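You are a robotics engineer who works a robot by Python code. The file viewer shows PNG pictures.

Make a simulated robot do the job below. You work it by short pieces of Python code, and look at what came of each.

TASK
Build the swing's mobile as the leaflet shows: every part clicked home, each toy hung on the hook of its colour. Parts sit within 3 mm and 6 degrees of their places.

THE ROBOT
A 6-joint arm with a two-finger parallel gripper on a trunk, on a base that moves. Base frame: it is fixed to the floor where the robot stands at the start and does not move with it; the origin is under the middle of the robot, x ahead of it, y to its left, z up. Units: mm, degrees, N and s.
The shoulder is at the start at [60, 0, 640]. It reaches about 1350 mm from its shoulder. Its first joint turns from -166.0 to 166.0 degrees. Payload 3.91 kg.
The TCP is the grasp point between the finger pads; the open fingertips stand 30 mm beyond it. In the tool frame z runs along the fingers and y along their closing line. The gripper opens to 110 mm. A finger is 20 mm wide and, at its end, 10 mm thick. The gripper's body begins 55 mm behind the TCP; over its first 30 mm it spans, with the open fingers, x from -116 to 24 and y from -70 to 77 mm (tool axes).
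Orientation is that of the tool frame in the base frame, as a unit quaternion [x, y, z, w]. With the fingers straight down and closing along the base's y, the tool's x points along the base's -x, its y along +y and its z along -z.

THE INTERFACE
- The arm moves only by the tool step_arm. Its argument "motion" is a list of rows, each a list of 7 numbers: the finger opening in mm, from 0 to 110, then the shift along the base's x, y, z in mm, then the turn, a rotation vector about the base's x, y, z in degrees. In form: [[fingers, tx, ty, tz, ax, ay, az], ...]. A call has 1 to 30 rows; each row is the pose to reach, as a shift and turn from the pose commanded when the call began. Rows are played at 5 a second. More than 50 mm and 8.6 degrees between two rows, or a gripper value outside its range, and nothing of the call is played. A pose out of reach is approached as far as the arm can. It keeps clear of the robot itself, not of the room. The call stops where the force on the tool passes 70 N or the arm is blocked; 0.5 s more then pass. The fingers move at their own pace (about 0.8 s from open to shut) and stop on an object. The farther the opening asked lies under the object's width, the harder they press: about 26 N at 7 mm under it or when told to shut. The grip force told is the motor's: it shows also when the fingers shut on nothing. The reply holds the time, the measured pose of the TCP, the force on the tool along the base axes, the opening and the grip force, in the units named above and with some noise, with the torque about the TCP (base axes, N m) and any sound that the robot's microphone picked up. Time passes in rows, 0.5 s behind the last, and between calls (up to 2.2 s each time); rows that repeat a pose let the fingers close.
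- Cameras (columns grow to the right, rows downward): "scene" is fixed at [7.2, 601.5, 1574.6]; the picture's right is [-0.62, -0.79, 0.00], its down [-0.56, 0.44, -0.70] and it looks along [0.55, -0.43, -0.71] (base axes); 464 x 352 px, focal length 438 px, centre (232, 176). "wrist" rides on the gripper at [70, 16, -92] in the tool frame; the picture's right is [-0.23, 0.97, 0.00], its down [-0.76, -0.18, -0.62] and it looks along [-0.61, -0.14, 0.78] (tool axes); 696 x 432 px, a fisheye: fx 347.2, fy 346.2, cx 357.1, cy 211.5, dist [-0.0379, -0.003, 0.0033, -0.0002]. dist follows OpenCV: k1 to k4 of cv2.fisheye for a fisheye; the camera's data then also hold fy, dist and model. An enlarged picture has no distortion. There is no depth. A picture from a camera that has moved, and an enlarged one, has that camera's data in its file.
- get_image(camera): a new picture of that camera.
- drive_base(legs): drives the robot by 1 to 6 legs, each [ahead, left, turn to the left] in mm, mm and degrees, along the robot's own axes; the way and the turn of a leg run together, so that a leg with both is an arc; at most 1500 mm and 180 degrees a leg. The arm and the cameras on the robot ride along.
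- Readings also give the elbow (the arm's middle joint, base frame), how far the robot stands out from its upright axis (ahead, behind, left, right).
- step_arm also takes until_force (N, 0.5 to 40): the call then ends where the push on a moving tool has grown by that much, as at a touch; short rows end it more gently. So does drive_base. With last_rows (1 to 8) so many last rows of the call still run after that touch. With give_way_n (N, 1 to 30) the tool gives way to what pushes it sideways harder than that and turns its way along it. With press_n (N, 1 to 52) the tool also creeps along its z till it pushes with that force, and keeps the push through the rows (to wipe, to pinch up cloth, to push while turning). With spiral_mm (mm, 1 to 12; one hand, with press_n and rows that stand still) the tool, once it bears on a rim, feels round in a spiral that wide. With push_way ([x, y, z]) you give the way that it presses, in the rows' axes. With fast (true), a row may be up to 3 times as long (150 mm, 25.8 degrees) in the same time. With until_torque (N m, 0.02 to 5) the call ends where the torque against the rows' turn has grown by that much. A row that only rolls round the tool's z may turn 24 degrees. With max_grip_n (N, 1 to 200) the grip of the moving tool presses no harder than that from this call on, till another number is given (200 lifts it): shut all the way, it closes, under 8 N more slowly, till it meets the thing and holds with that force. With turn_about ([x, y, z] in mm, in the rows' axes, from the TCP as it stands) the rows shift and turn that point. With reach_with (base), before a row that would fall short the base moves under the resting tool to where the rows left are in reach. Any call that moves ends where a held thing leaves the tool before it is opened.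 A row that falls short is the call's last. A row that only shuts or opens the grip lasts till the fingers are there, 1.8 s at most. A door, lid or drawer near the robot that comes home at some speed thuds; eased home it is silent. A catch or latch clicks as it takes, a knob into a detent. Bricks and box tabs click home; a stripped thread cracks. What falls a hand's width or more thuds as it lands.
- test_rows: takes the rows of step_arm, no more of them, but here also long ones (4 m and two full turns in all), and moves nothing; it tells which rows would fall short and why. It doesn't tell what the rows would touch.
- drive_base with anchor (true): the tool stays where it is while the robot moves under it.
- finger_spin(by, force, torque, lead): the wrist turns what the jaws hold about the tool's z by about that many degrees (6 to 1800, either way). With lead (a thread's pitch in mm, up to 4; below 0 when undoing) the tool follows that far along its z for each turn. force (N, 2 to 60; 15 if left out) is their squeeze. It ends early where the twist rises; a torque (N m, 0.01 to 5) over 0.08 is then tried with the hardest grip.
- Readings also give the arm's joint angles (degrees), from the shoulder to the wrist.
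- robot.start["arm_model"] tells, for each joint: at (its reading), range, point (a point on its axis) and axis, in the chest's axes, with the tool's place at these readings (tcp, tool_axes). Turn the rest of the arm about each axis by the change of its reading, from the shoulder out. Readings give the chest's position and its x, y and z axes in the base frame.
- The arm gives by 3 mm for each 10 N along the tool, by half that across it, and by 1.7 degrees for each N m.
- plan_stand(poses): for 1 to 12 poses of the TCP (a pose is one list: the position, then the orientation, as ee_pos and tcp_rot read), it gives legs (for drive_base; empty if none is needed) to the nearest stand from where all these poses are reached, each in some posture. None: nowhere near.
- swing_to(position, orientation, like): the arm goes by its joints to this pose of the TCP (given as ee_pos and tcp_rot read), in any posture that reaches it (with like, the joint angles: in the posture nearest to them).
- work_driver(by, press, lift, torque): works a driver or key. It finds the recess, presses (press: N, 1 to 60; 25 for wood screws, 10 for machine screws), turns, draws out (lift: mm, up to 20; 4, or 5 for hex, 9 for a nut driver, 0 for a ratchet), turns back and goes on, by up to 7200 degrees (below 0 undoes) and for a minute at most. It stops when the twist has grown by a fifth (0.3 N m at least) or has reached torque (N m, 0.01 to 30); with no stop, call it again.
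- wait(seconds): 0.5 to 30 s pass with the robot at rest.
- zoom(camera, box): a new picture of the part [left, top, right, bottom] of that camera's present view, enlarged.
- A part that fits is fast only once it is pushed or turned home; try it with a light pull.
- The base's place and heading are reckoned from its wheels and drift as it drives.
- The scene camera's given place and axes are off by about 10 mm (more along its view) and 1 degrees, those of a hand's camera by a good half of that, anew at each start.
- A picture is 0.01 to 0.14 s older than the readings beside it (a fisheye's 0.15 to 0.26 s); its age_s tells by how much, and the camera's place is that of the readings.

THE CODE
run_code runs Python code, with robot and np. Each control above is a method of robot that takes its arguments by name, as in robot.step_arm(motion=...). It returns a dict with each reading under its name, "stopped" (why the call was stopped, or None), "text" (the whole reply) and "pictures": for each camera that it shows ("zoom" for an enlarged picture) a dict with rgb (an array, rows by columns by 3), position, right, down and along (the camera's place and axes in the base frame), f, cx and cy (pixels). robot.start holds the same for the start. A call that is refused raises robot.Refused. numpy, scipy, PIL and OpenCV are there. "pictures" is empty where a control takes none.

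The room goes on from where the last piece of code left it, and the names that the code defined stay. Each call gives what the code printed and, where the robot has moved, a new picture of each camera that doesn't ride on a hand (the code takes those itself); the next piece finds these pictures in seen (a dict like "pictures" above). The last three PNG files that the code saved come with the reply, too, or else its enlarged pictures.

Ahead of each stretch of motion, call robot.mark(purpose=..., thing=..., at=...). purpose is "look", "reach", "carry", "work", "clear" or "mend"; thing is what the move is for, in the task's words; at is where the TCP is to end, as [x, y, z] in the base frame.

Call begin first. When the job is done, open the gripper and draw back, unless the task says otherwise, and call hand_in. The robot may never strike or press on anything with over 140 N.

Request:
begin()

```text
The code runs in /workdir/runs/start0.
t: 0.0
ee_pos: [518.7, -173.3, 1028.3]
tcp_rot: [-0.001, 1.0, 0.0, -0.001]
ft_force: [0.5, -1.1, 0.2]
torque: [-0.03, 0.03, -0.07]
finger_gap: 110.2
finger_force: 0.0
joint angles: [20.8, -10.3, 0.0, 104.8, 0.0, 85.4, -20.8]
elbow: [7.4, 19.4, 1232.1]
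robot x, y, heading: [1.6, 3.0, -0.1]
stands out: [642.0, 305.0, 305.0, 305.0]
chest position: [61.3, 0.6, 639.1]
chest axes: [[1.0, 0.0, -0.0021], [0.0, 1.0, 0.0004], [0.0021, -0.0004, 1.0]]
at 0 s; pictures: scene
```

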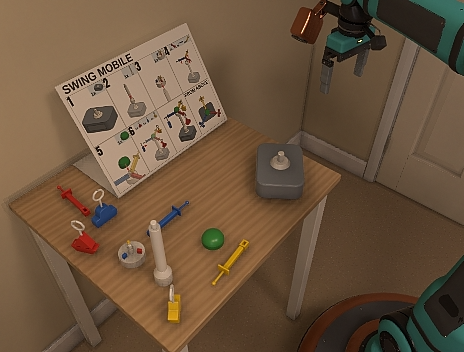

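```python
from PIL import Image
import cv2, json
print({k:(v if k not in('pictures',) else list(v.keys())) for k,v in robot.start.items()})
def save(p,name,scale=1):
    im=Image.fromarray(p['rgb'])
    if scale!=1: im=im.resize((int(im.width*scale),int(im.height*scale)),Image.LANCZOS)
    im.save(name)
r=robot.zoom(camera='scene',box=[50,15,240,200]); p=r['pictures']['zoom']; print({k:v for k,v in p.items() if k!='rgb'},p['rgb'].shape); save(p,'a.png')
r=robot.zoom(camera='scene',box=[40,170,270,335]); p=r['pictures']['zoom']; save(p,'b.png')
r=robot.get_image(camera='wrist'); p=r['pictures']['wrist']; save(p,'c.png'); print({k:v for k,v in p.items() if k!='rgb'})
```

```text
{'stopped': None, 'text': 't: 0.0\nee_pos: [518.7, -173.3, 1028.3]\ntcp_rot: [-0.001, 1.0, 0.0, -0.001]\nft_force: [0.5, -1.1, 0.2]\ntorque: [-0.03, 0.03, -0.07]\nfinger_gap: 110.2\nfinger_force: 0.0\njoint angles: [20.8, -10.3, 0.0, 104.8, 0.0, 85.4, -20.8]\nelbow: [7.4, 19.4, 1232.1]\nrobot x, y, heading: [1.6, 3.0, -0.1]\nstands out: [642.0, 305.0, 305.0, 305.0]\nchest position: [61.3, 0.6, 639.1]\nchest axes: [[1.0, 0.0, -0.0021], [0.0, 1.0, 0.0004], [0.0021, -0.0004, 1.0]]', 't': 0.0, 'ee_pos': [518.7, -173.3, 1028.3], 'tcp_rot': [-0.001, 1.0, 0.0, -0.001], 'ft_force': [0.5, -1.1, 0.2], 'torque': [-0.03, 0.03, -0.07], 'finger_gap': 110.2, 'finger_force': 0.0, 'joint angles': [20.8, -10.3, 0.0, 104.8, 0.0, 85.4, -20.8], 'elbow': [7.4, 19.4, 1232.1], 'robot x, y, heading': [1.6, 3.0, -0.1], 'stands out': [642.0, 305.0, 305.0, 305.0], 'chest position': [61.3, 0.6, 639.1], 'chest axes': [[1.0, 0.0, -0.0021], [0.0, 1.0, 0.0004], [0.0021, -0.0004, 1.0]], 'pictures': ['scene', 'wrist'], 'arm_model': {'at': [20.76, -10.25, 0.0, 104.75, 0.02, 85.44, -20.77], 'range': [[-164.0, 164.0], [-84.0, 118.0],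 [0.0, 0.0], [2.0, 147.0], [-164.0, 164.0], [-115.0, 115.0], [-172.0, 172.0]], 'point': [[-1.0, 0.2, -149.4], [-1.3, 0.3, 0.6], [-31.3, 11.6, 175.6], [-58.7, 21.8, 592.1], [107.9, -41.4, 624.8], [454.8, -172.9, 596.4], [455.0, -172.9, 526.4]], 'axis': [[0.0021, -0.0004, -1.0], [0.3545, 0.935, 0.0003], [0.0, 0.0, 0.0], [0.3545, 0.935, 0.0003], [0.9323, -0.3535, -0.0764], [0.3545, 0.935, 0.0006], [0.0032, -0.0005, -1.0]], 'slides': [False, False, False, False, False, False, False], 'tcp': [455.5, -173.0, 391.4], 'tool_axes': [[-1.0, -0.0001, -0.0032], [0.0, 1.0, -0.0005], [0.0032, -0.0005, -1.0]]}}
{'position': array([   7.2,  601.5, 1574.6]), 'right': array([-0.6194, -0.7851,  0.    ]), 'down': array([-0.5603,  0.442 , -0.7005]), 'along': array([ 0.55  , -0.4338, -0.7137]), 'f': 833.2, 'cx': 397.5, 'cy': 306.3, 'age_s': 0.024} (352, 464, 3)
{'position': array([ 450.9, -156.6, 1120.1]), 'right': array([ 2.281e-01,  9.737e-01, -2.000e-04]), 'down': array([ 0.7627, -0.1786,  0.6215]), 'along': array([ 0.6051, -0.1419, -0.7834]), 'f': 347.2, 'cx': 357.1, 'cy': 211.5, 'fy': 346.2, 'dist': array([-0.0379, -0.003 ,  0.0033, -0.0002]), 'model': 'fisheye', 'age_s': 0.226}
at 0 s; pictures: a.png, b.png, c.png
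```

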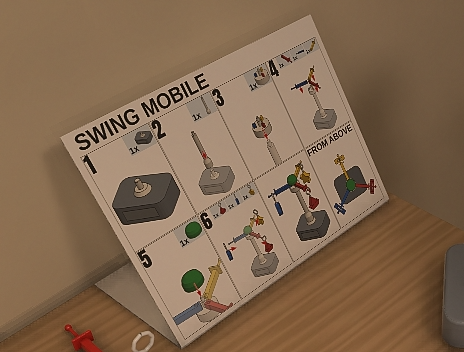

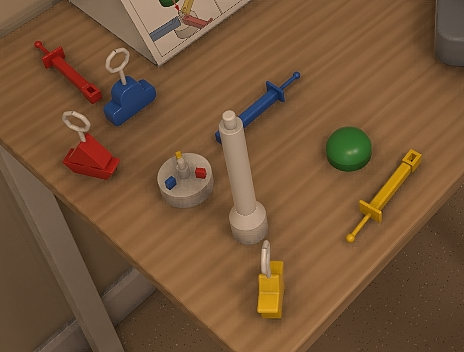

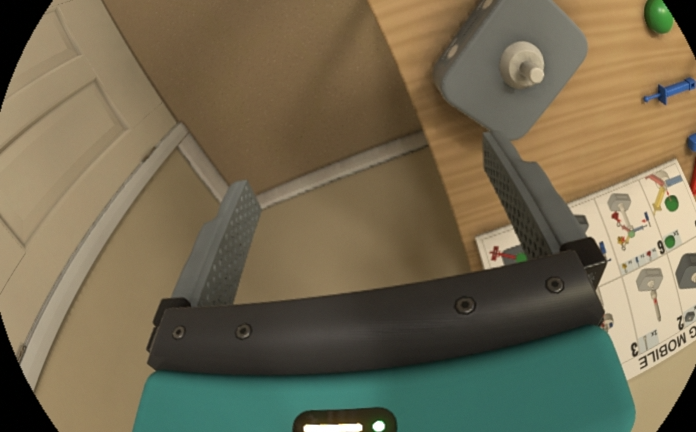

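```python
def zm(box,cam='scene'):
    r=robot.zoom(camera=cam,box=list(map(float,box))); return r['pictures']['zoom']
def zc(cx,cy,w=77.4,cam='scene'):
    h=w*(352/464 if cam=='scene' else 432/696)
    return zm([cx-w/2,cy-h/2,cx+w/2,cy+h/2],cam)
def mosaic(ps,name,cols=2,scale=1.5):
    ims=[p['rgb'] if isinstance(p,dict) else p for p in ps]
    h,w=ims[0].shape[:2]; rows=(len(ims)+cols-1)//cols
    M=np.zeros((rows*h,cols*w,3),np.uint8)
    for i,im in enumerate(ims): M[(i//cols)*h:(i//cols)*h+im.shape[0],(i%cols)*w:(i%cols)*w+im.shape[1]]=im
    im=Image.fromarray(M); im=im.resize((int(im.width*scale),int(im.height*scale)),Image.LANCZOS); im.save(name)
mosaic([zc(100,115),zc(132,98),zc(163,80),zc(190,62)],'a.png')
mosaic([zc(125,167),zc(155,145),zc(182,124),zc(207,106)],'b.png')
```

```text
at 0 s; pictures: a.png, b.png
```

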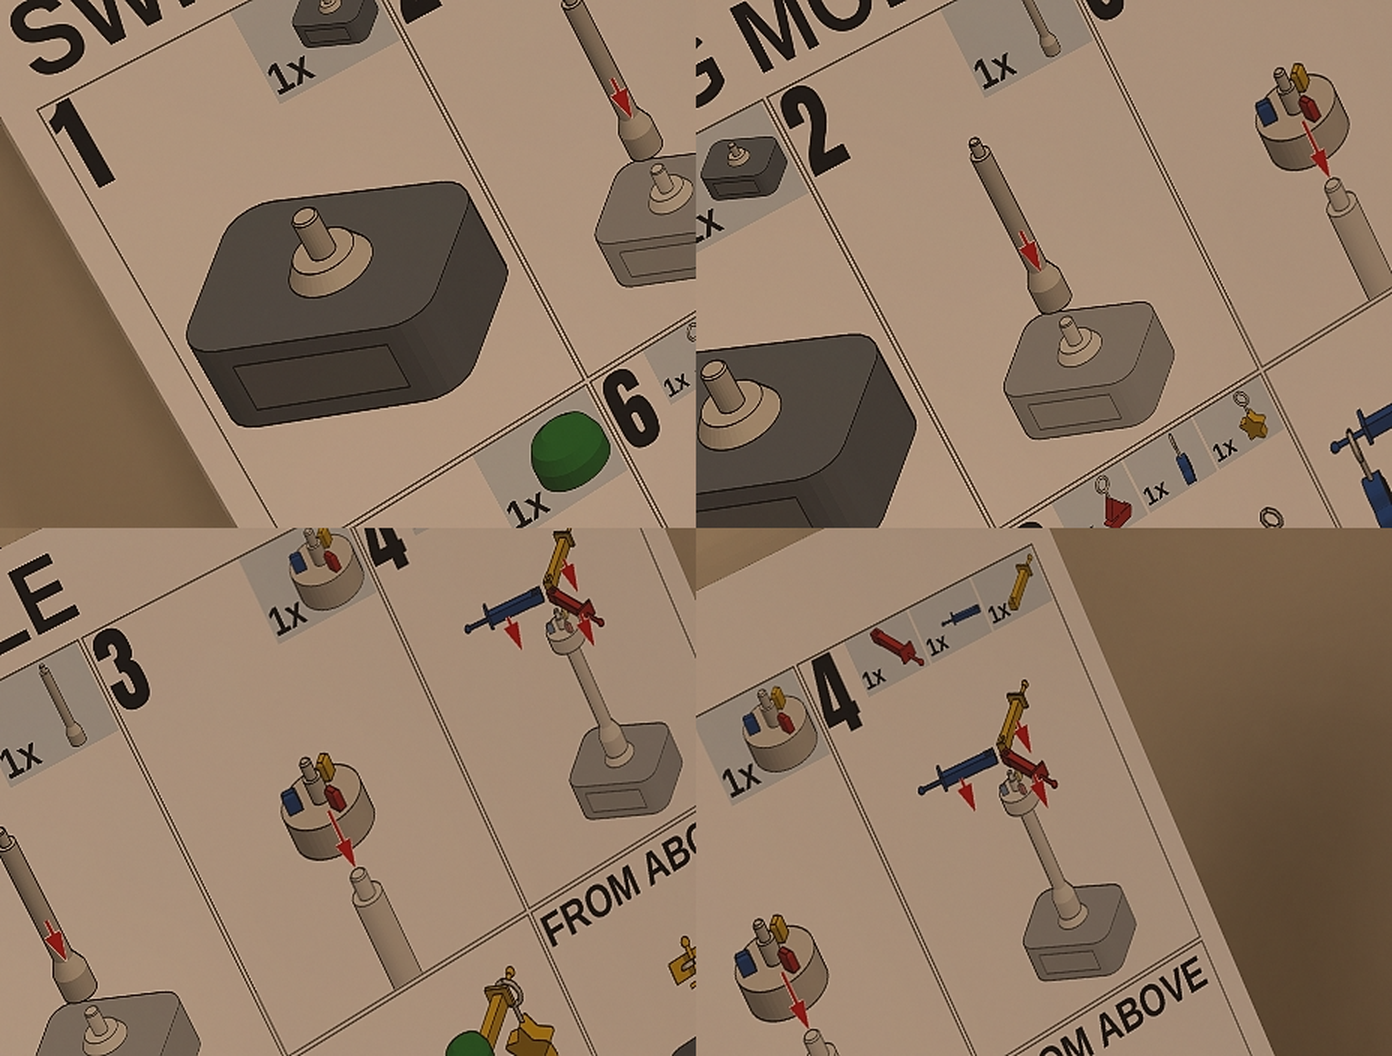

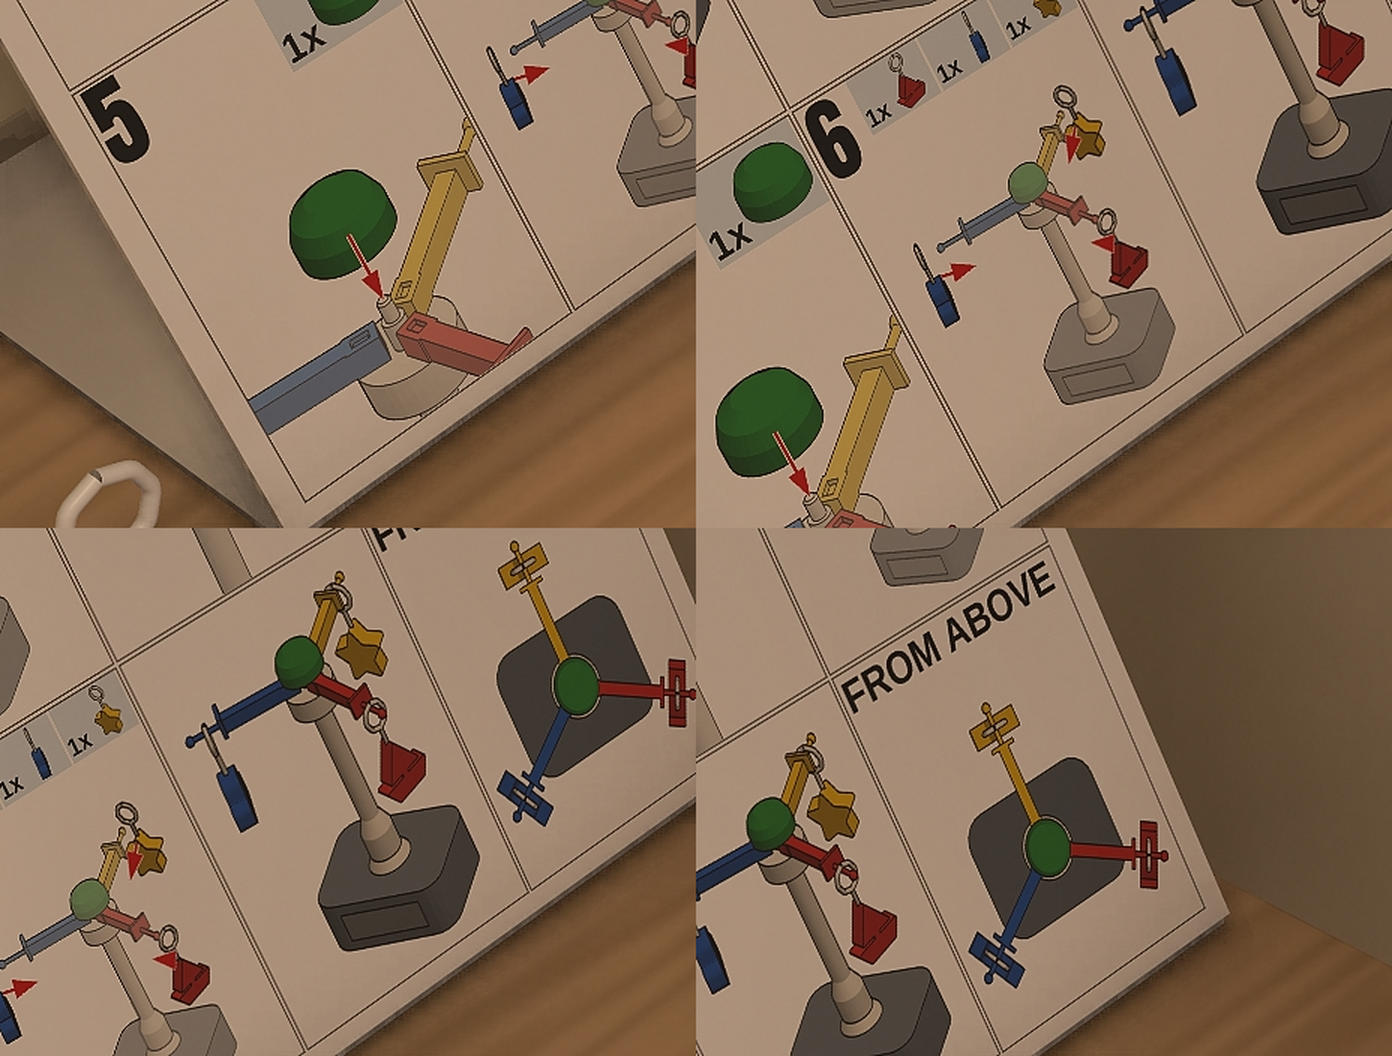

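```python
mosaic([zc(85,205),zc(95,240),zc(140,252),zc(168,218)],'a.png')
mosaic([zc(165,275),zc(175,305),zc(225,255),zc(280,170,90)],'b.png')
```

```text
at 0 s; pictures: a.png, b.png
```

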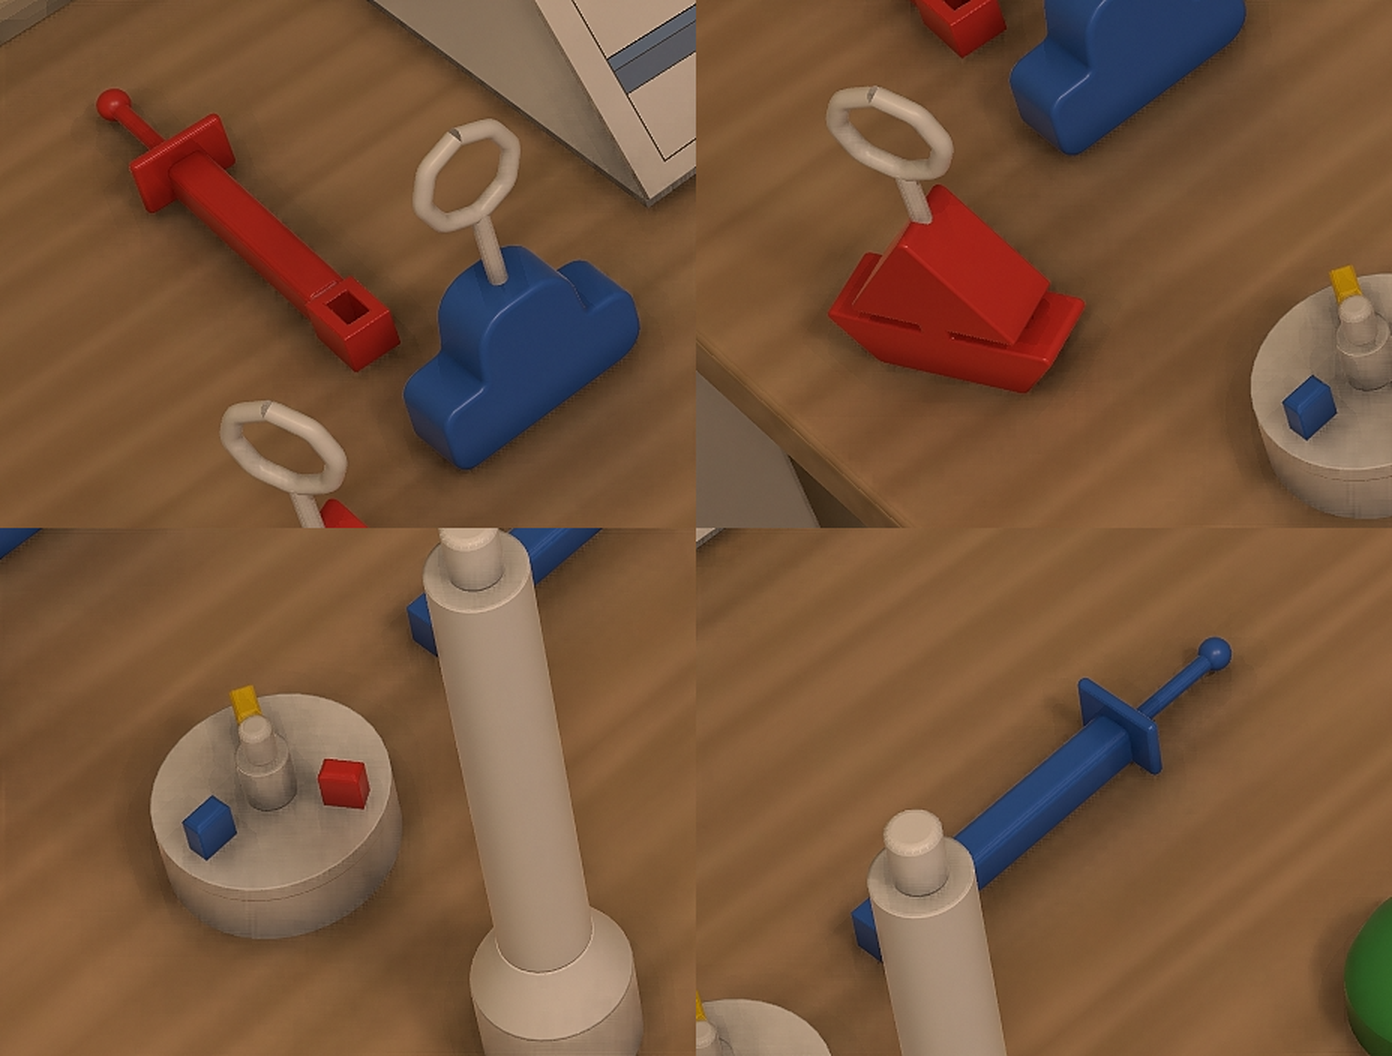

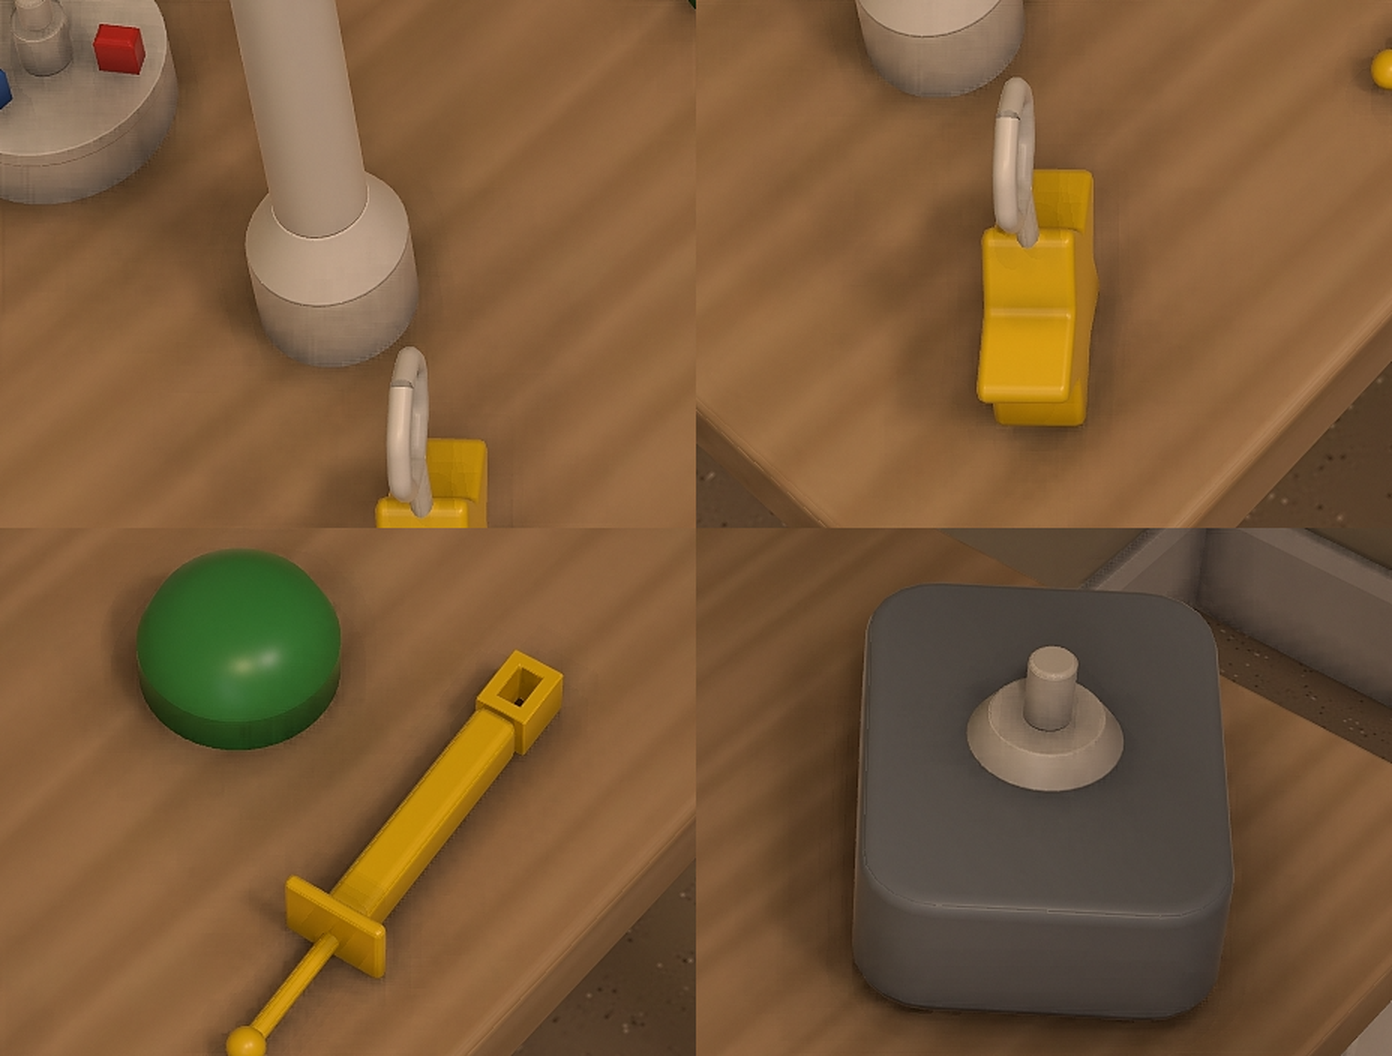

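```python
W0a=zm([420,0,620,150],'wrist'); print({k:v for k,v in W0a.items() if k!='rgb'},W0a['rgb'].shape); save(W0a,'a.png',1.5)
W0b=zm([570,0,696,180],'wrist'); print({k:v for k,v in W0b.items() if k!='rgb'},W0b['rgb'].shape); save(W0b,'b.png',1.5)
W0c=zm([470,150,696,380],'wrist'); print({k:v for k,v in W0c.items() if k!='rgb'},W0c['rgb'].shape); save(W0c,'c.png',1.5)
```

```text
{'position': array([ 450.9, -156.6, 1120.1]), 'right': array([ 2.281e-01,  9.737e-01, -2.000e-04]), 'down': array([ 0.7627, -0.1786,  0.6215]), 'along': array([ 0.6051, -0.1419, -0.7834]), 'f': 657.1, 'cx': -121.9, 'cy': 737.5, 'age_s': 0.226} (696, 696, 3)
{'position': array([ 450.9, -156.6, 1120.1]), 'right': array([ 2.281e-01,  9.737e-01, -2.000e-04]), 'down': array([ 0.7627, -0.1786,  0.6215]), 'along': array([ 0.6051, -0.1419, -0.7834]), 'f': 341.5, 'cx': -36.6, 'cy': 732.3, 'age_s': 0.226} (696, 696, 3)
{'position': array([ 450.9, -156.6, 1120.1]), 'right': array([ 2.281e-01,  9.737e-01, -2.000e-04]), 'down': array([ 0.7627, -0.1786,  0.6215]), 'along': array([ 0.6051, -0.1419, -0.7834]), 'f': 284.6, 'cx': 85.4, 'cy': 85.4, 'age_s': 0.226} (696, 696, 3)
at 0 s; pictures: a.png, b.png, c.png
```

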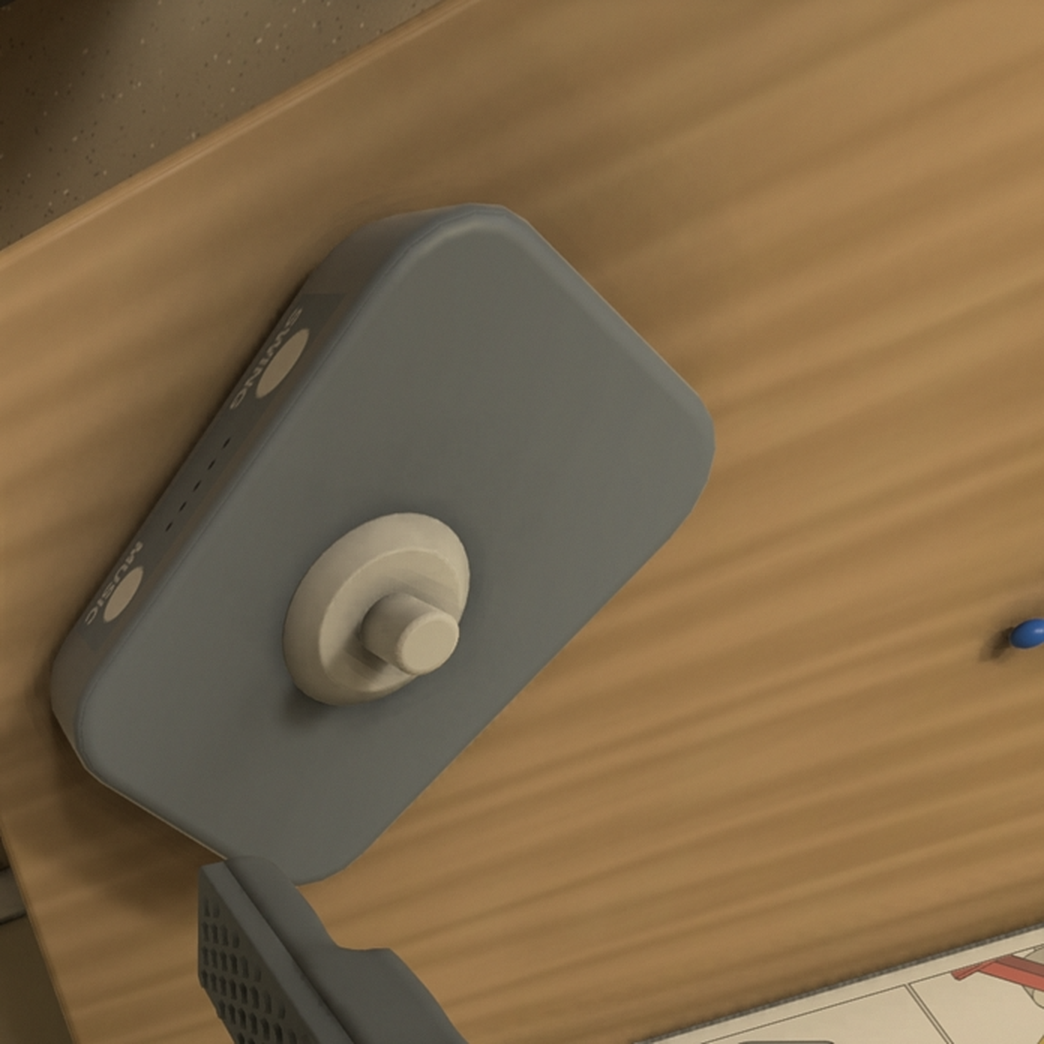

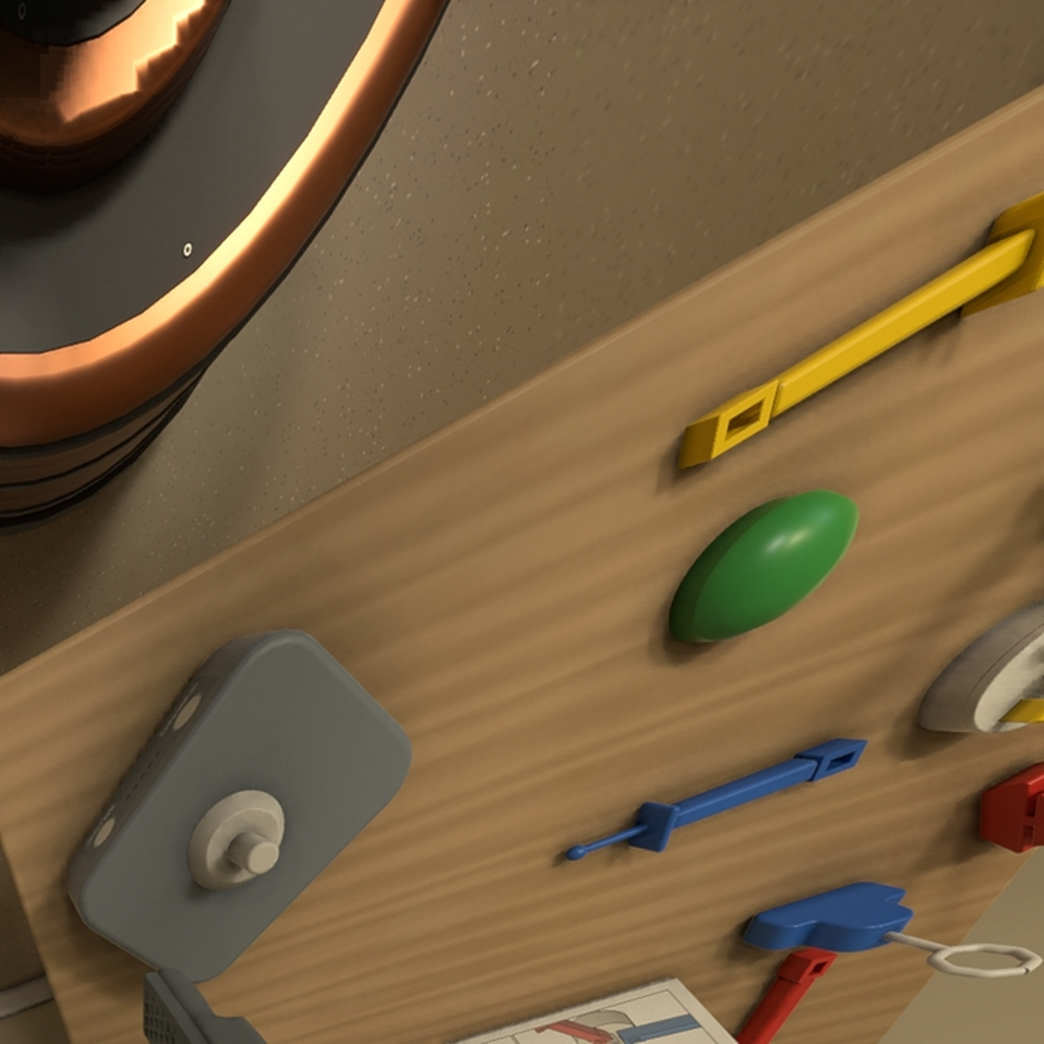

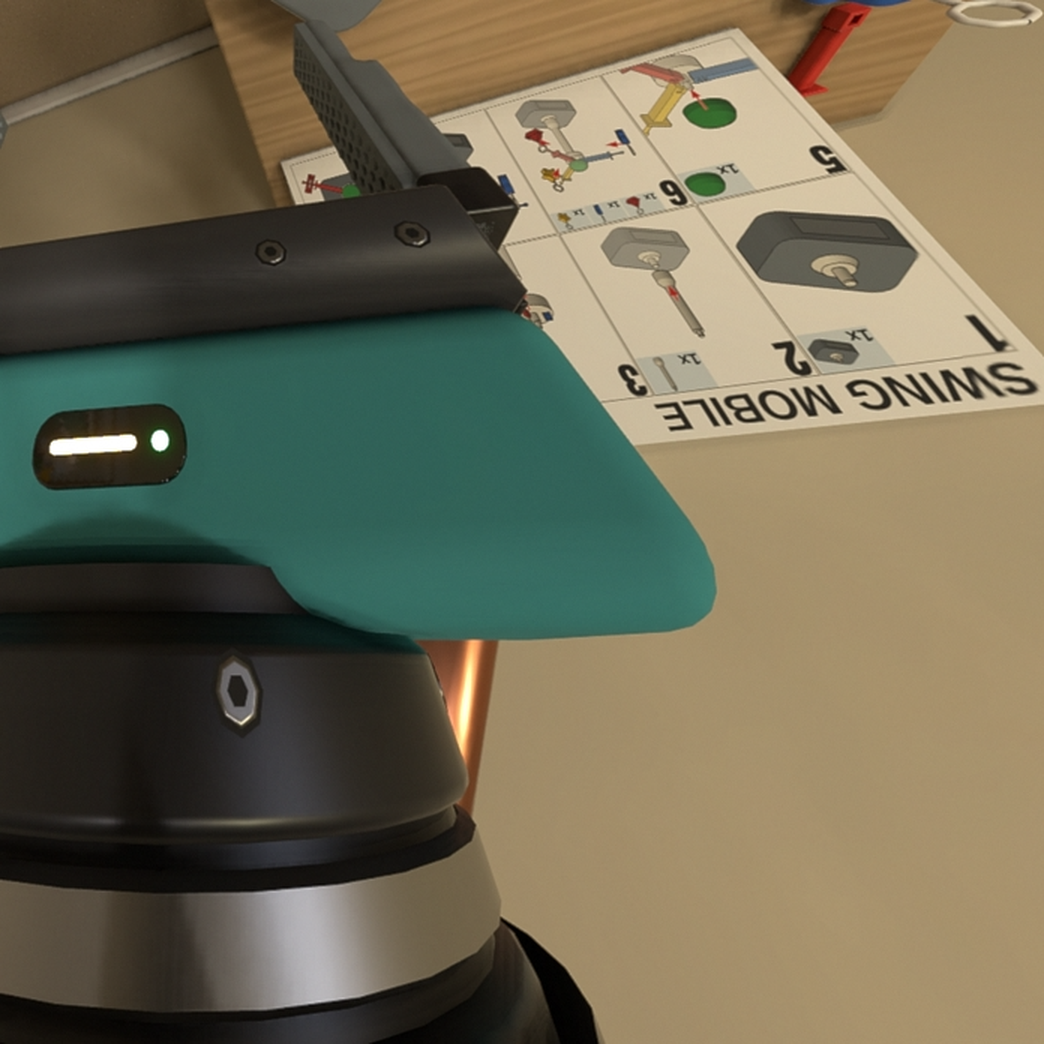

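```python
from scipy.spatial.transform import Rotation as Rot
from scipy.optimize import least_squares
np.set_printoptions(precision=2,suppress=True,linewidth=160)
def ray(p,u,v):
    if p.get('model')=='fisheye':
        K=np.array([[p['f'],0,p['cx']],[0,p['fy'],p['cy']],[0,0,1.]])
        x,y=cv2.fisheye.undistortPoints(np.array([[[u,v]]],float),K,np.array(p['dist'],float))[0,0]
    else: x,y=(u-p['cx'])/p['f'],(v-p['cy'])/p['f']
    d=np.array(p['along'])+x*np.array(p['right'])+y*np.array(p['down'])
    return np.array(p['position'],float),d/np.linalg.norm(d)
def proj(p,X):
    X=np.atleast_2d(X)-p['position']; c=np.stack([X@p['right'],X@p['down'],X@p['along']],1)
    if p.get('model')=='fisheye':
        r=np.hypot(c[:,0],c[:,1]); th=np.arctan2(r,c[:,2]); k=p['dist']
        td=th*(1+k[0]*th**2+k[1]*th**4+k[2]*th**6+k[3]*th**8)
        return np.stack([p['cx']+p['f']*td*c[:,0]/r,p['cy']+p['fy']*td*c[:,1]/r],1)
    return np.stack([p['cx']+p['f']*c[:,0]/c[:,2],p['cy']+p['f']*c[:,1]/c[:,2]],1)
def tri(*rays):
    A=np.zeros((3,3));b=np.zeros(3)
    for o,d in rays:
        M=np.eye(3)-np.outer(d,d);A+=M;b+=M@o
    X=np.linalg.solve(A,b)
    return X,[round(float(np.linalg.norm(np.cross(X-o,d))),1) for o,d in rays]
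def onz(r,z):
    o,d=r; return o+d*(z-o[2])/d[2]
Sa=[zc(85,205),zc(95,240),zc(140,252),zc(168,218)]
Sb=[zc(165,275),zc(175,305),zc(225,255),zc(280,170,90)]
def mr(ps,u,v,scale=1.5,cols=2):
    h,w=ps[0]['rgb'].shape[:2]; u/=scale; v/=scale
    i=int(v//h)*cols+int(u//w); return ray(ps[i],u%w,v%h)
def wr(p,u,v,s=1.5): return ray(p,u/s,v/s)
print('peg',tri(mr(Sb,1052,663),wr(W0a,428,641)))
print('blue ball',tri(mr(Sa,1214,653),wr(W0a,1029,633)),tri(mr(Sa,1214,653),wr(W0b,575,853)))
print('y sock',tri(mr(Sb,521,687),wr(W0b,745,418)))
print('r sock',tri(mr(Sa,347,307),wr(W0b,817,967)))
print('b ring',tri(mr(Sa,467,175),wr(W0b,985,960)))
print('leaflet corner',tri(mr(Sa,650,203),wr(W0b,677,980)))
print('collar base',tri(mr(Sb,1046,740),wr(W0a,377,609)))
```

```text
peg (array([564.73,  -2.45, 822.55]), [6.9, 6.9])
blue ball (array([637.14, 243.71, 744.31]), [5.4, 5.4]) (array([637.3 , 243.73, 744.38]), [5.3, 5.3])
y sock (array([445.1 , 213.58, 755.91]), [6.8, 6.8])
r sock (array([766.95, 456.32, 752.66]), [4.1, 4.1])
b ring (array([720.17, 426.58, 827.59]), [3.2, 3.2])
leaflet corner (array([761.01, 370.78, 742.83]), [2.4, 2.4])
collar base (array([563.29,  -2.21, 789.25]), [6.9, 6.9])
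at 0 s; pictures: 029_zoom.png, 030_zoom.png, 031_zoom.png
```

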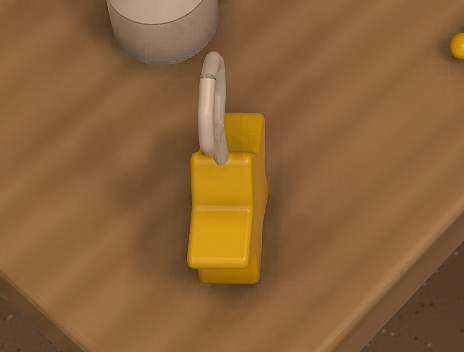

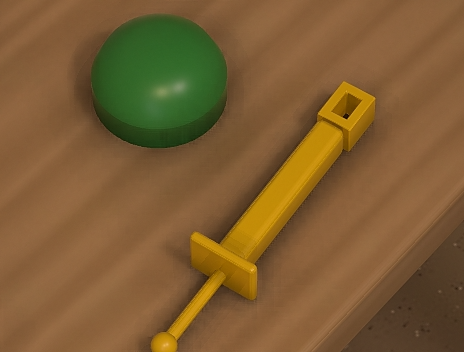

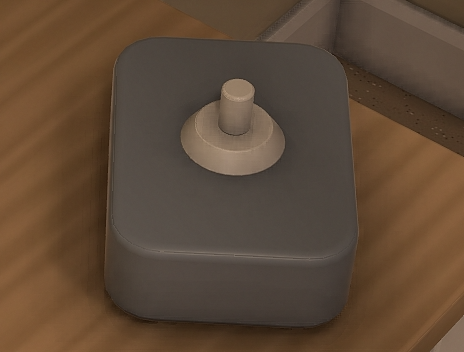

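```python
S0=robot.get_image(camera='scene')['pictures']['scene']
zt=745
for n,r,z in [('post foot front',mr(Sb,335,365),zt),('post top',mr(Sa,914,828),zt+170),('hub top c',mr(Sa,270,790),zt+22),('cap',mr(Sb,240,672),zt+8),
  ('y ball',mr(Sb,246,1044),zt+8),('y sock',mr(Sb,521,687),zt+16),('b ball',mr(Sa,1214,653),zt+8),('r ball',mr(Sa,113,104),zt+8),('r sock',mr(Sa,347,307),zt+16),
  ('star foot',mr(Sb,1040,424),zt),('boat foot',mr(Sa,1028,392),zt),('boat foot2',mr(Sa,880,361),zt),('cloud foot',mr(Sa,467,470),zt),('cloud foot2',mr(Sa,632,345),zt),
  ('tab1',ray(S0,9,205),zt),('tab2',ray(S0,341,176),zt),('tab3',ray(S0,175,352),zt),('leaf L',mr(Sa,650,203),zt),('leaf R',ray(S0,229,119),zt)]:
    print(n,onz(r,z))
G=zm([270,0,400,100]); save(G,'a.png',2)
# rectify leaflet
Z=zm([150,60,250,150]); save(Z,'b.png',2)
```

```text
post foot front [478.58 415.29 745.  ]
post top [511.67 394.84 915.  ]
hub top c [583.15 430.49 767.  ]
cap [501.89 266.88 753.  ]
y ball [414.75 329.64 753.  ]
y sock [449.51 217.31 761.  ]
b ball [637.23 247.   753.  ]
r ball [883.89 475.68 753.  ]
r sock [764.75 457.44 761.  ]
star foot [395.   441.78 745.  ]
boat foot [646.23 496.67 745.  ]
boat foot2 [678.07 521.92 745.  ]
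cloud foot [707.63 454.09 745.  ]
cloud foot2 [719.01 399.52 745.  ]
tab1 [911.27 596.35 745.  ]
tab2 [ 467.3 -129.9  745. ]
tab3 [345.15 473.17 745.  ]
leaf L [762.31 371.04 745.  ]
leaf R [843.01 -46.11 745.  ]
at 0 s; pictures: a.png, b.png
```

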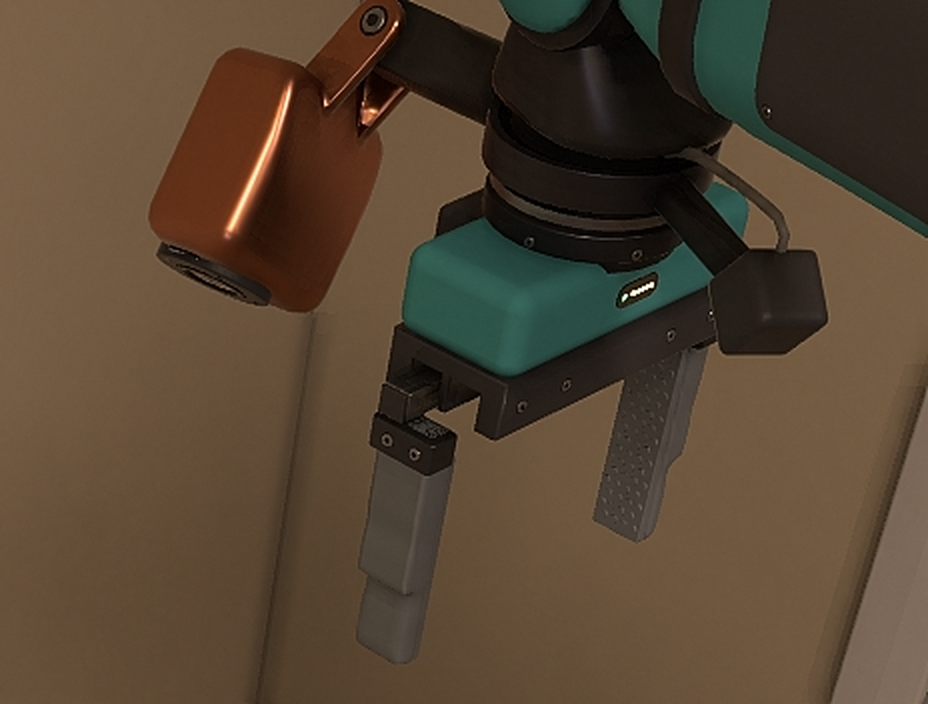

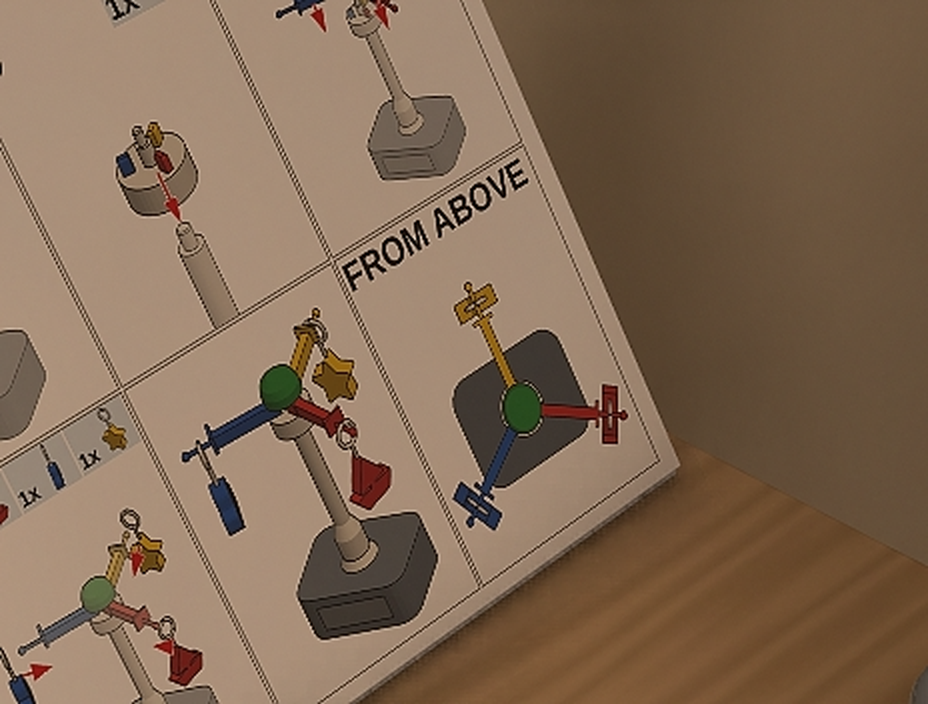

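```python
Zl=zm([40,10,250,210])
def corner_view(pts):
    mosaic([zc(x,y,30) for x,y in pts],'c.png',2,1.0)
pts=[(54,84),(186,23),(229,119),(113,197)]
corner_view(pts)
src=np.float32([(54.6,84.3),(186.3,23.3),(228.3,119.3),(113.5,196.5)])
sc=4
Hm=cv2.getPerspectiveTransform(src,np.float32([(0,0),(420,0),(420,297),(0,297)])*sc)
out=np.zeros((297*sc,420*sc,3),np.uint8)
for cx_,cy_ in [(x,y) for x in range(70,240,50) for y in range(40,200,40)]:
    p=zc(cx_,cy_)
    s=p['f']/S0['f']
    A=np.array([[1/s,0,S0['cx']-(p['cx']-0.5)/s],[0,1/s,S0['cy']-(p['cy']-0.5)/s],[0,0,1]])
    w=cv2.warpPerspective(p['rgb'],Hm@A,(420*sc,297*sc)); m=cv2.warpPerspective(np.full(p['rgb'].shape[:2],255,np.uint8),Hm@A,(420*sc,297*sc))
    out[m==255]=w[m==255]
Image.fromarray(np.clip(out*1.4,0,255).astype(np.uint8)).save('a.png')
```

```text
at 0 s; pictures: c.png, a.png
```

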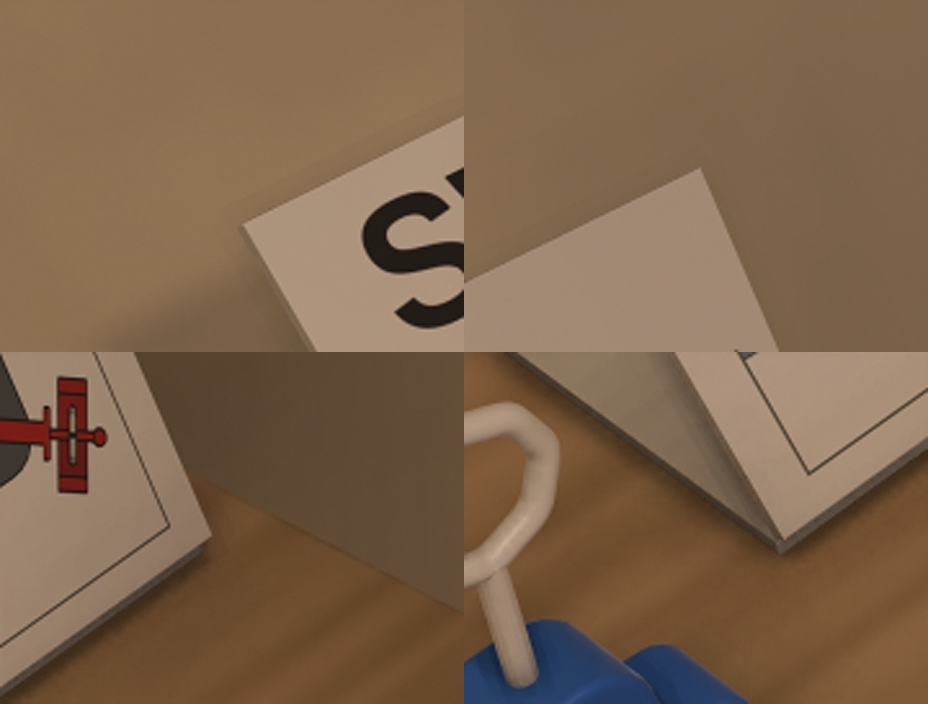

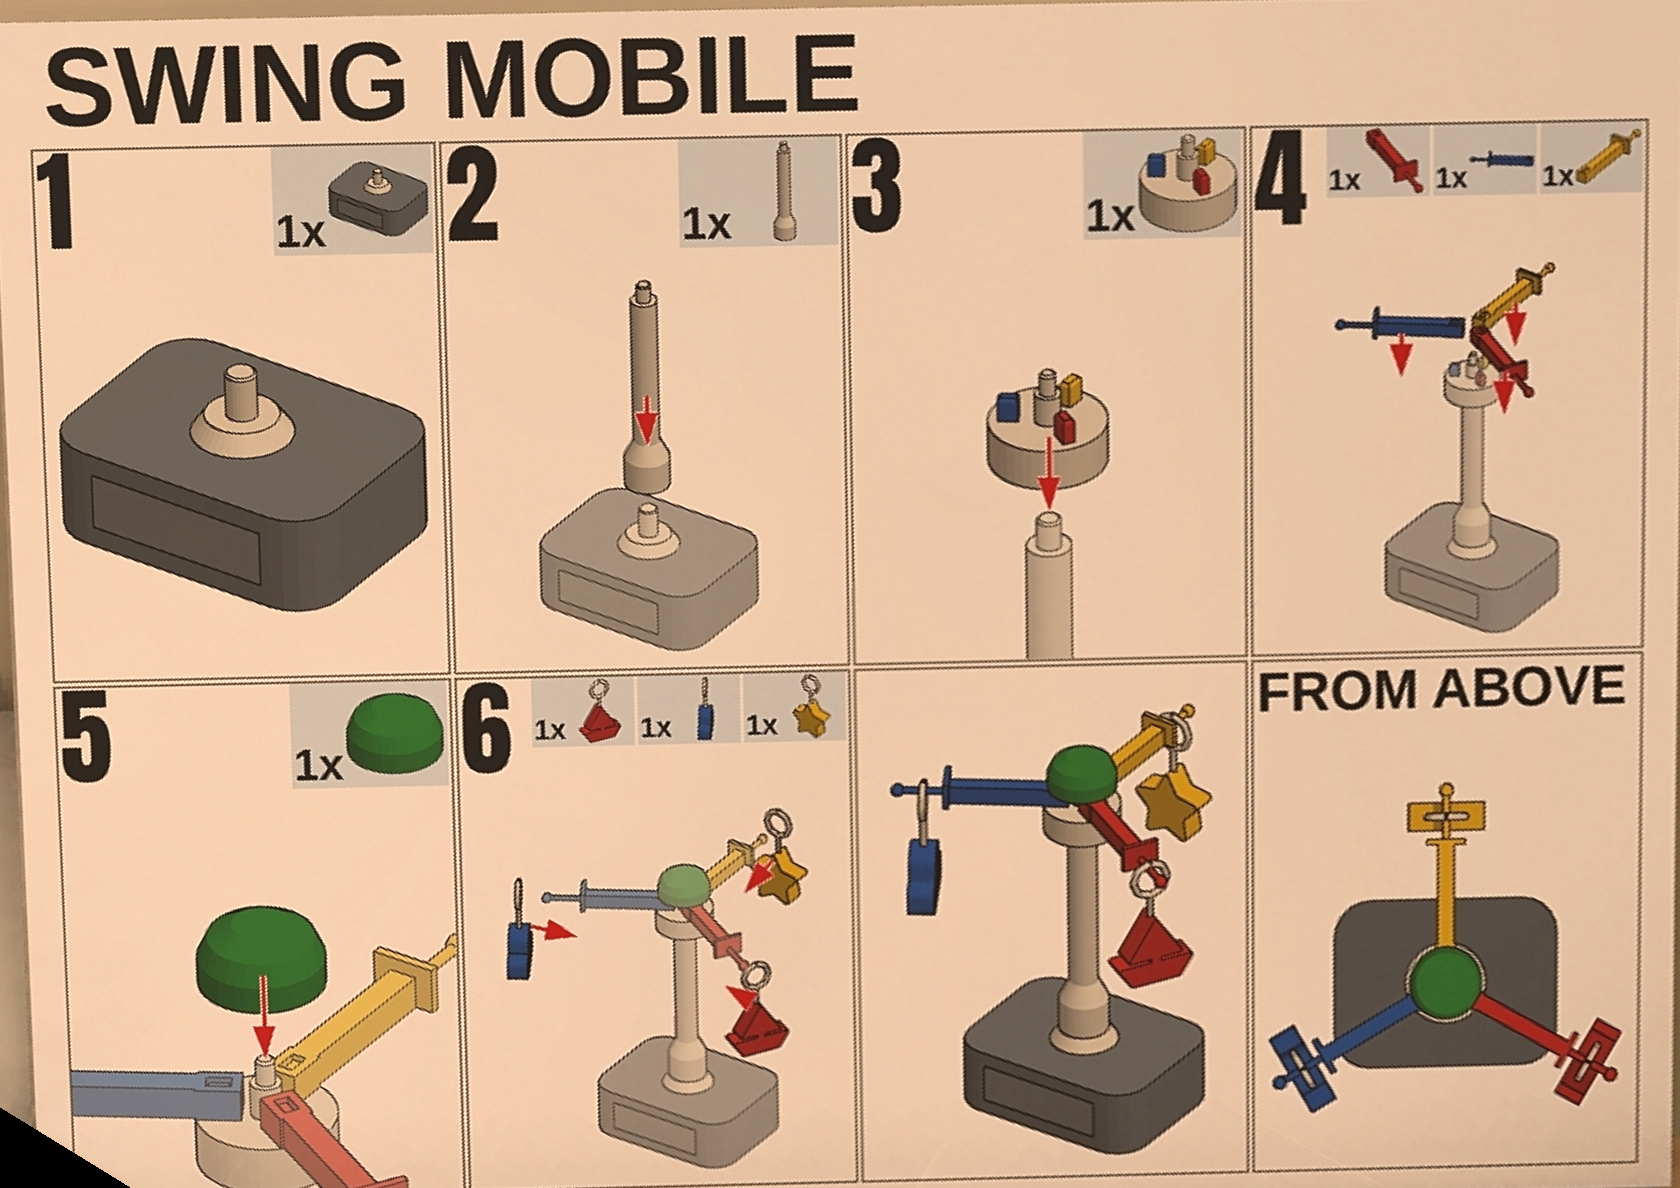

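```python
from scipy.interpolate import PchipInterpolator
from scipy.spatial.transform import Slerp
def Rd(yaw): return Rot.from_euler('z',yaw,degrees=True)*Rot.from_quat([0,1,0,0])
ST={'p':np.array(robot.start['ee_pos']),'R':Rot.from_quat(robot.start['tcp_rot']),'g':110.,'last':robot.start}
LOG=[]
def brief(r):
    R=Rot.from_quat(r['tcp_rot']); e=(R*Rot.from_quat([0,1,0,0]).inv()).as_euler('ZYX',degrees=True)
    extra=[l for l in r['text'].split('\n') if not l.startswith(('t:','ee_pos','tcp_rot','ft_force','torque','finger_','joint angles','elbow','robot x','stands out','chest'))]
    print('t',r['t'],'pos',r['ee_pos'],'ypr',e,'F',r['ft_force'],'T',r['torque'],'gap',r['finger_gap'],r['finger_force'],'stop',r['stopped'],extra)
def plan(wps,v=42,w=7.5,nmin=3,ease=True):
    # wps: list of (pos,R,grip); smooth path from the commanded pose
    P=[ST['p']]+[np.array(a[0],float) for a in wps]; Rs=[ST['R']]+[a[1] for a in wps]; Gs=[ST['g']]+[a[2] for a in wps]
    d=[max(np.linalg.norm(P[i+1]-P[i])/v,np.degrees((Rs[i+1]*Rs[i].inv()).magnitude())/w,1e-3) for i in range(len(wps))]
    s=np.r_[0,np.cumsum(d)]
    rv=[np.zeros(3)]
    for i in range(1,len(Rs)):
        q=(Rs[i]*Rs[0].inv()).as_rotvec(degrees=True)
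        if np.linalg.norm(q)>1e-6:
            alt=q*(1-360/np.linalg.norm(q))
            if np.linalg.norm(alt-rv[-1])<np.linalg.norm(q-rv[-1]): q=alt
        rv.append(q)
    f=PchipInterpolator(s,np.c_[Gs,np.array(P)-P[0],np.array(rv)])
    ss=np.linspace(0,s[-1],400); Y=f(ss)
    ds=np.maximum(np.linalg.norm(np.diff(Y[:,1:4],axis=0),axis=1)/v,np.linalg.norm(np.diff(Y[:,4:],axis=0),axis=1)/w)+1e-9
    L=np.r_[0,np.cumsum(ds)]
    n=max(nmin,int(np.ceil(L[-1]+(2 if ease else 0))))
    wt=np.ones(n)
    if ease and n>=3:
        wt[0]=.4; wt[-1]=.3
        if n>=5: wt[1]=.8; wt[-2]=.65
    u=np.cumsum(wt)/wt.sum()*L[-1]
    rows=f(np.interp(u,L,ss)); rows[:,0]=np.clip(rows[:,0],0,110)
    return rows
def play(rows,**kw):
    rows=np.array(rows,float)
    r=robot.step_arm(motion=rows.tolist(),**kw); ST['last']=r; LOG.append(r)
    ST['g']=rows[-1,0]
    if r['stopped'] or any(k in kw for k in('press_n','give_way_n')):
        ST['p']=np.array(r['ee_pos']); ST['R']=Rot.from_quat(r['tcp_rot'])
    else:
        ST['p']=ST['p']+rows[-1,1:4]; ST['R']=Rot.from_rotvec(rows[-1,4:],degrees=True)*ST['R']
    brief(r); return r
def go(wps,v=42,w=7.5,nmin=3,**kw):
    return play(plan(wps,v,w,nmin),**kw)
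def tag(p,r=None):
    r=r or ST['last']; p['tp']=np.array(r['ee_pos'],float); p['tR']=Rot.from_quat(r['tcp_rot']); return p
def wimg():
    r=robot.get_image(camera='wrist'); return tag(r['pictures']['wrist'],r if 'ee_pos' in r else None)
for p in (W0a,W0b,W0c): tag(p,robot.start)
rows=plan([([505,230,1010],Rd(22),80)]); print(len(rows)); print(robot.test_rows(motion=rows.tolist())['text'])
robot.mark(purpose='reach',thing='post',at=[500,400,885])
W0=wimg()
W0z={}
def wz(X,half=40,W=None):
    W=W or wimg(); u,v=proj(W,X)[0]
    b=[max(0,u-half),max(0,v-half),min(696,u+half),min(432,v+half)]
    r=robot.zoom(camera='wrist',box=[float(x) for x in b]); return tag(r['pictures']['zoom'],r if 'ee_pos' in r else None)
W0z['peg']=wz([565,-2,810],40,W0)
r=play(rows)
W1=wimg(); save(W1,'a.png',1.5); print(robot.get_image(camera='wrist').keys())
```

```text
12
every row is in reach
t 4.0 pos [506.0, 229.8, 1011.9] ypr [22.01 -0.07 -0.25] F [-0.7, 0.1, 0.5] T [-0.02, 0.01, 0.0] gap 80.2 0.0 stop None ["joints allow a turn about the tool's z of: [160.0, -170.0]"]
dict_keys(['stopped', 'text', 'taken', 'pictures'])
at 4 s; pictures: scene, a.png
```

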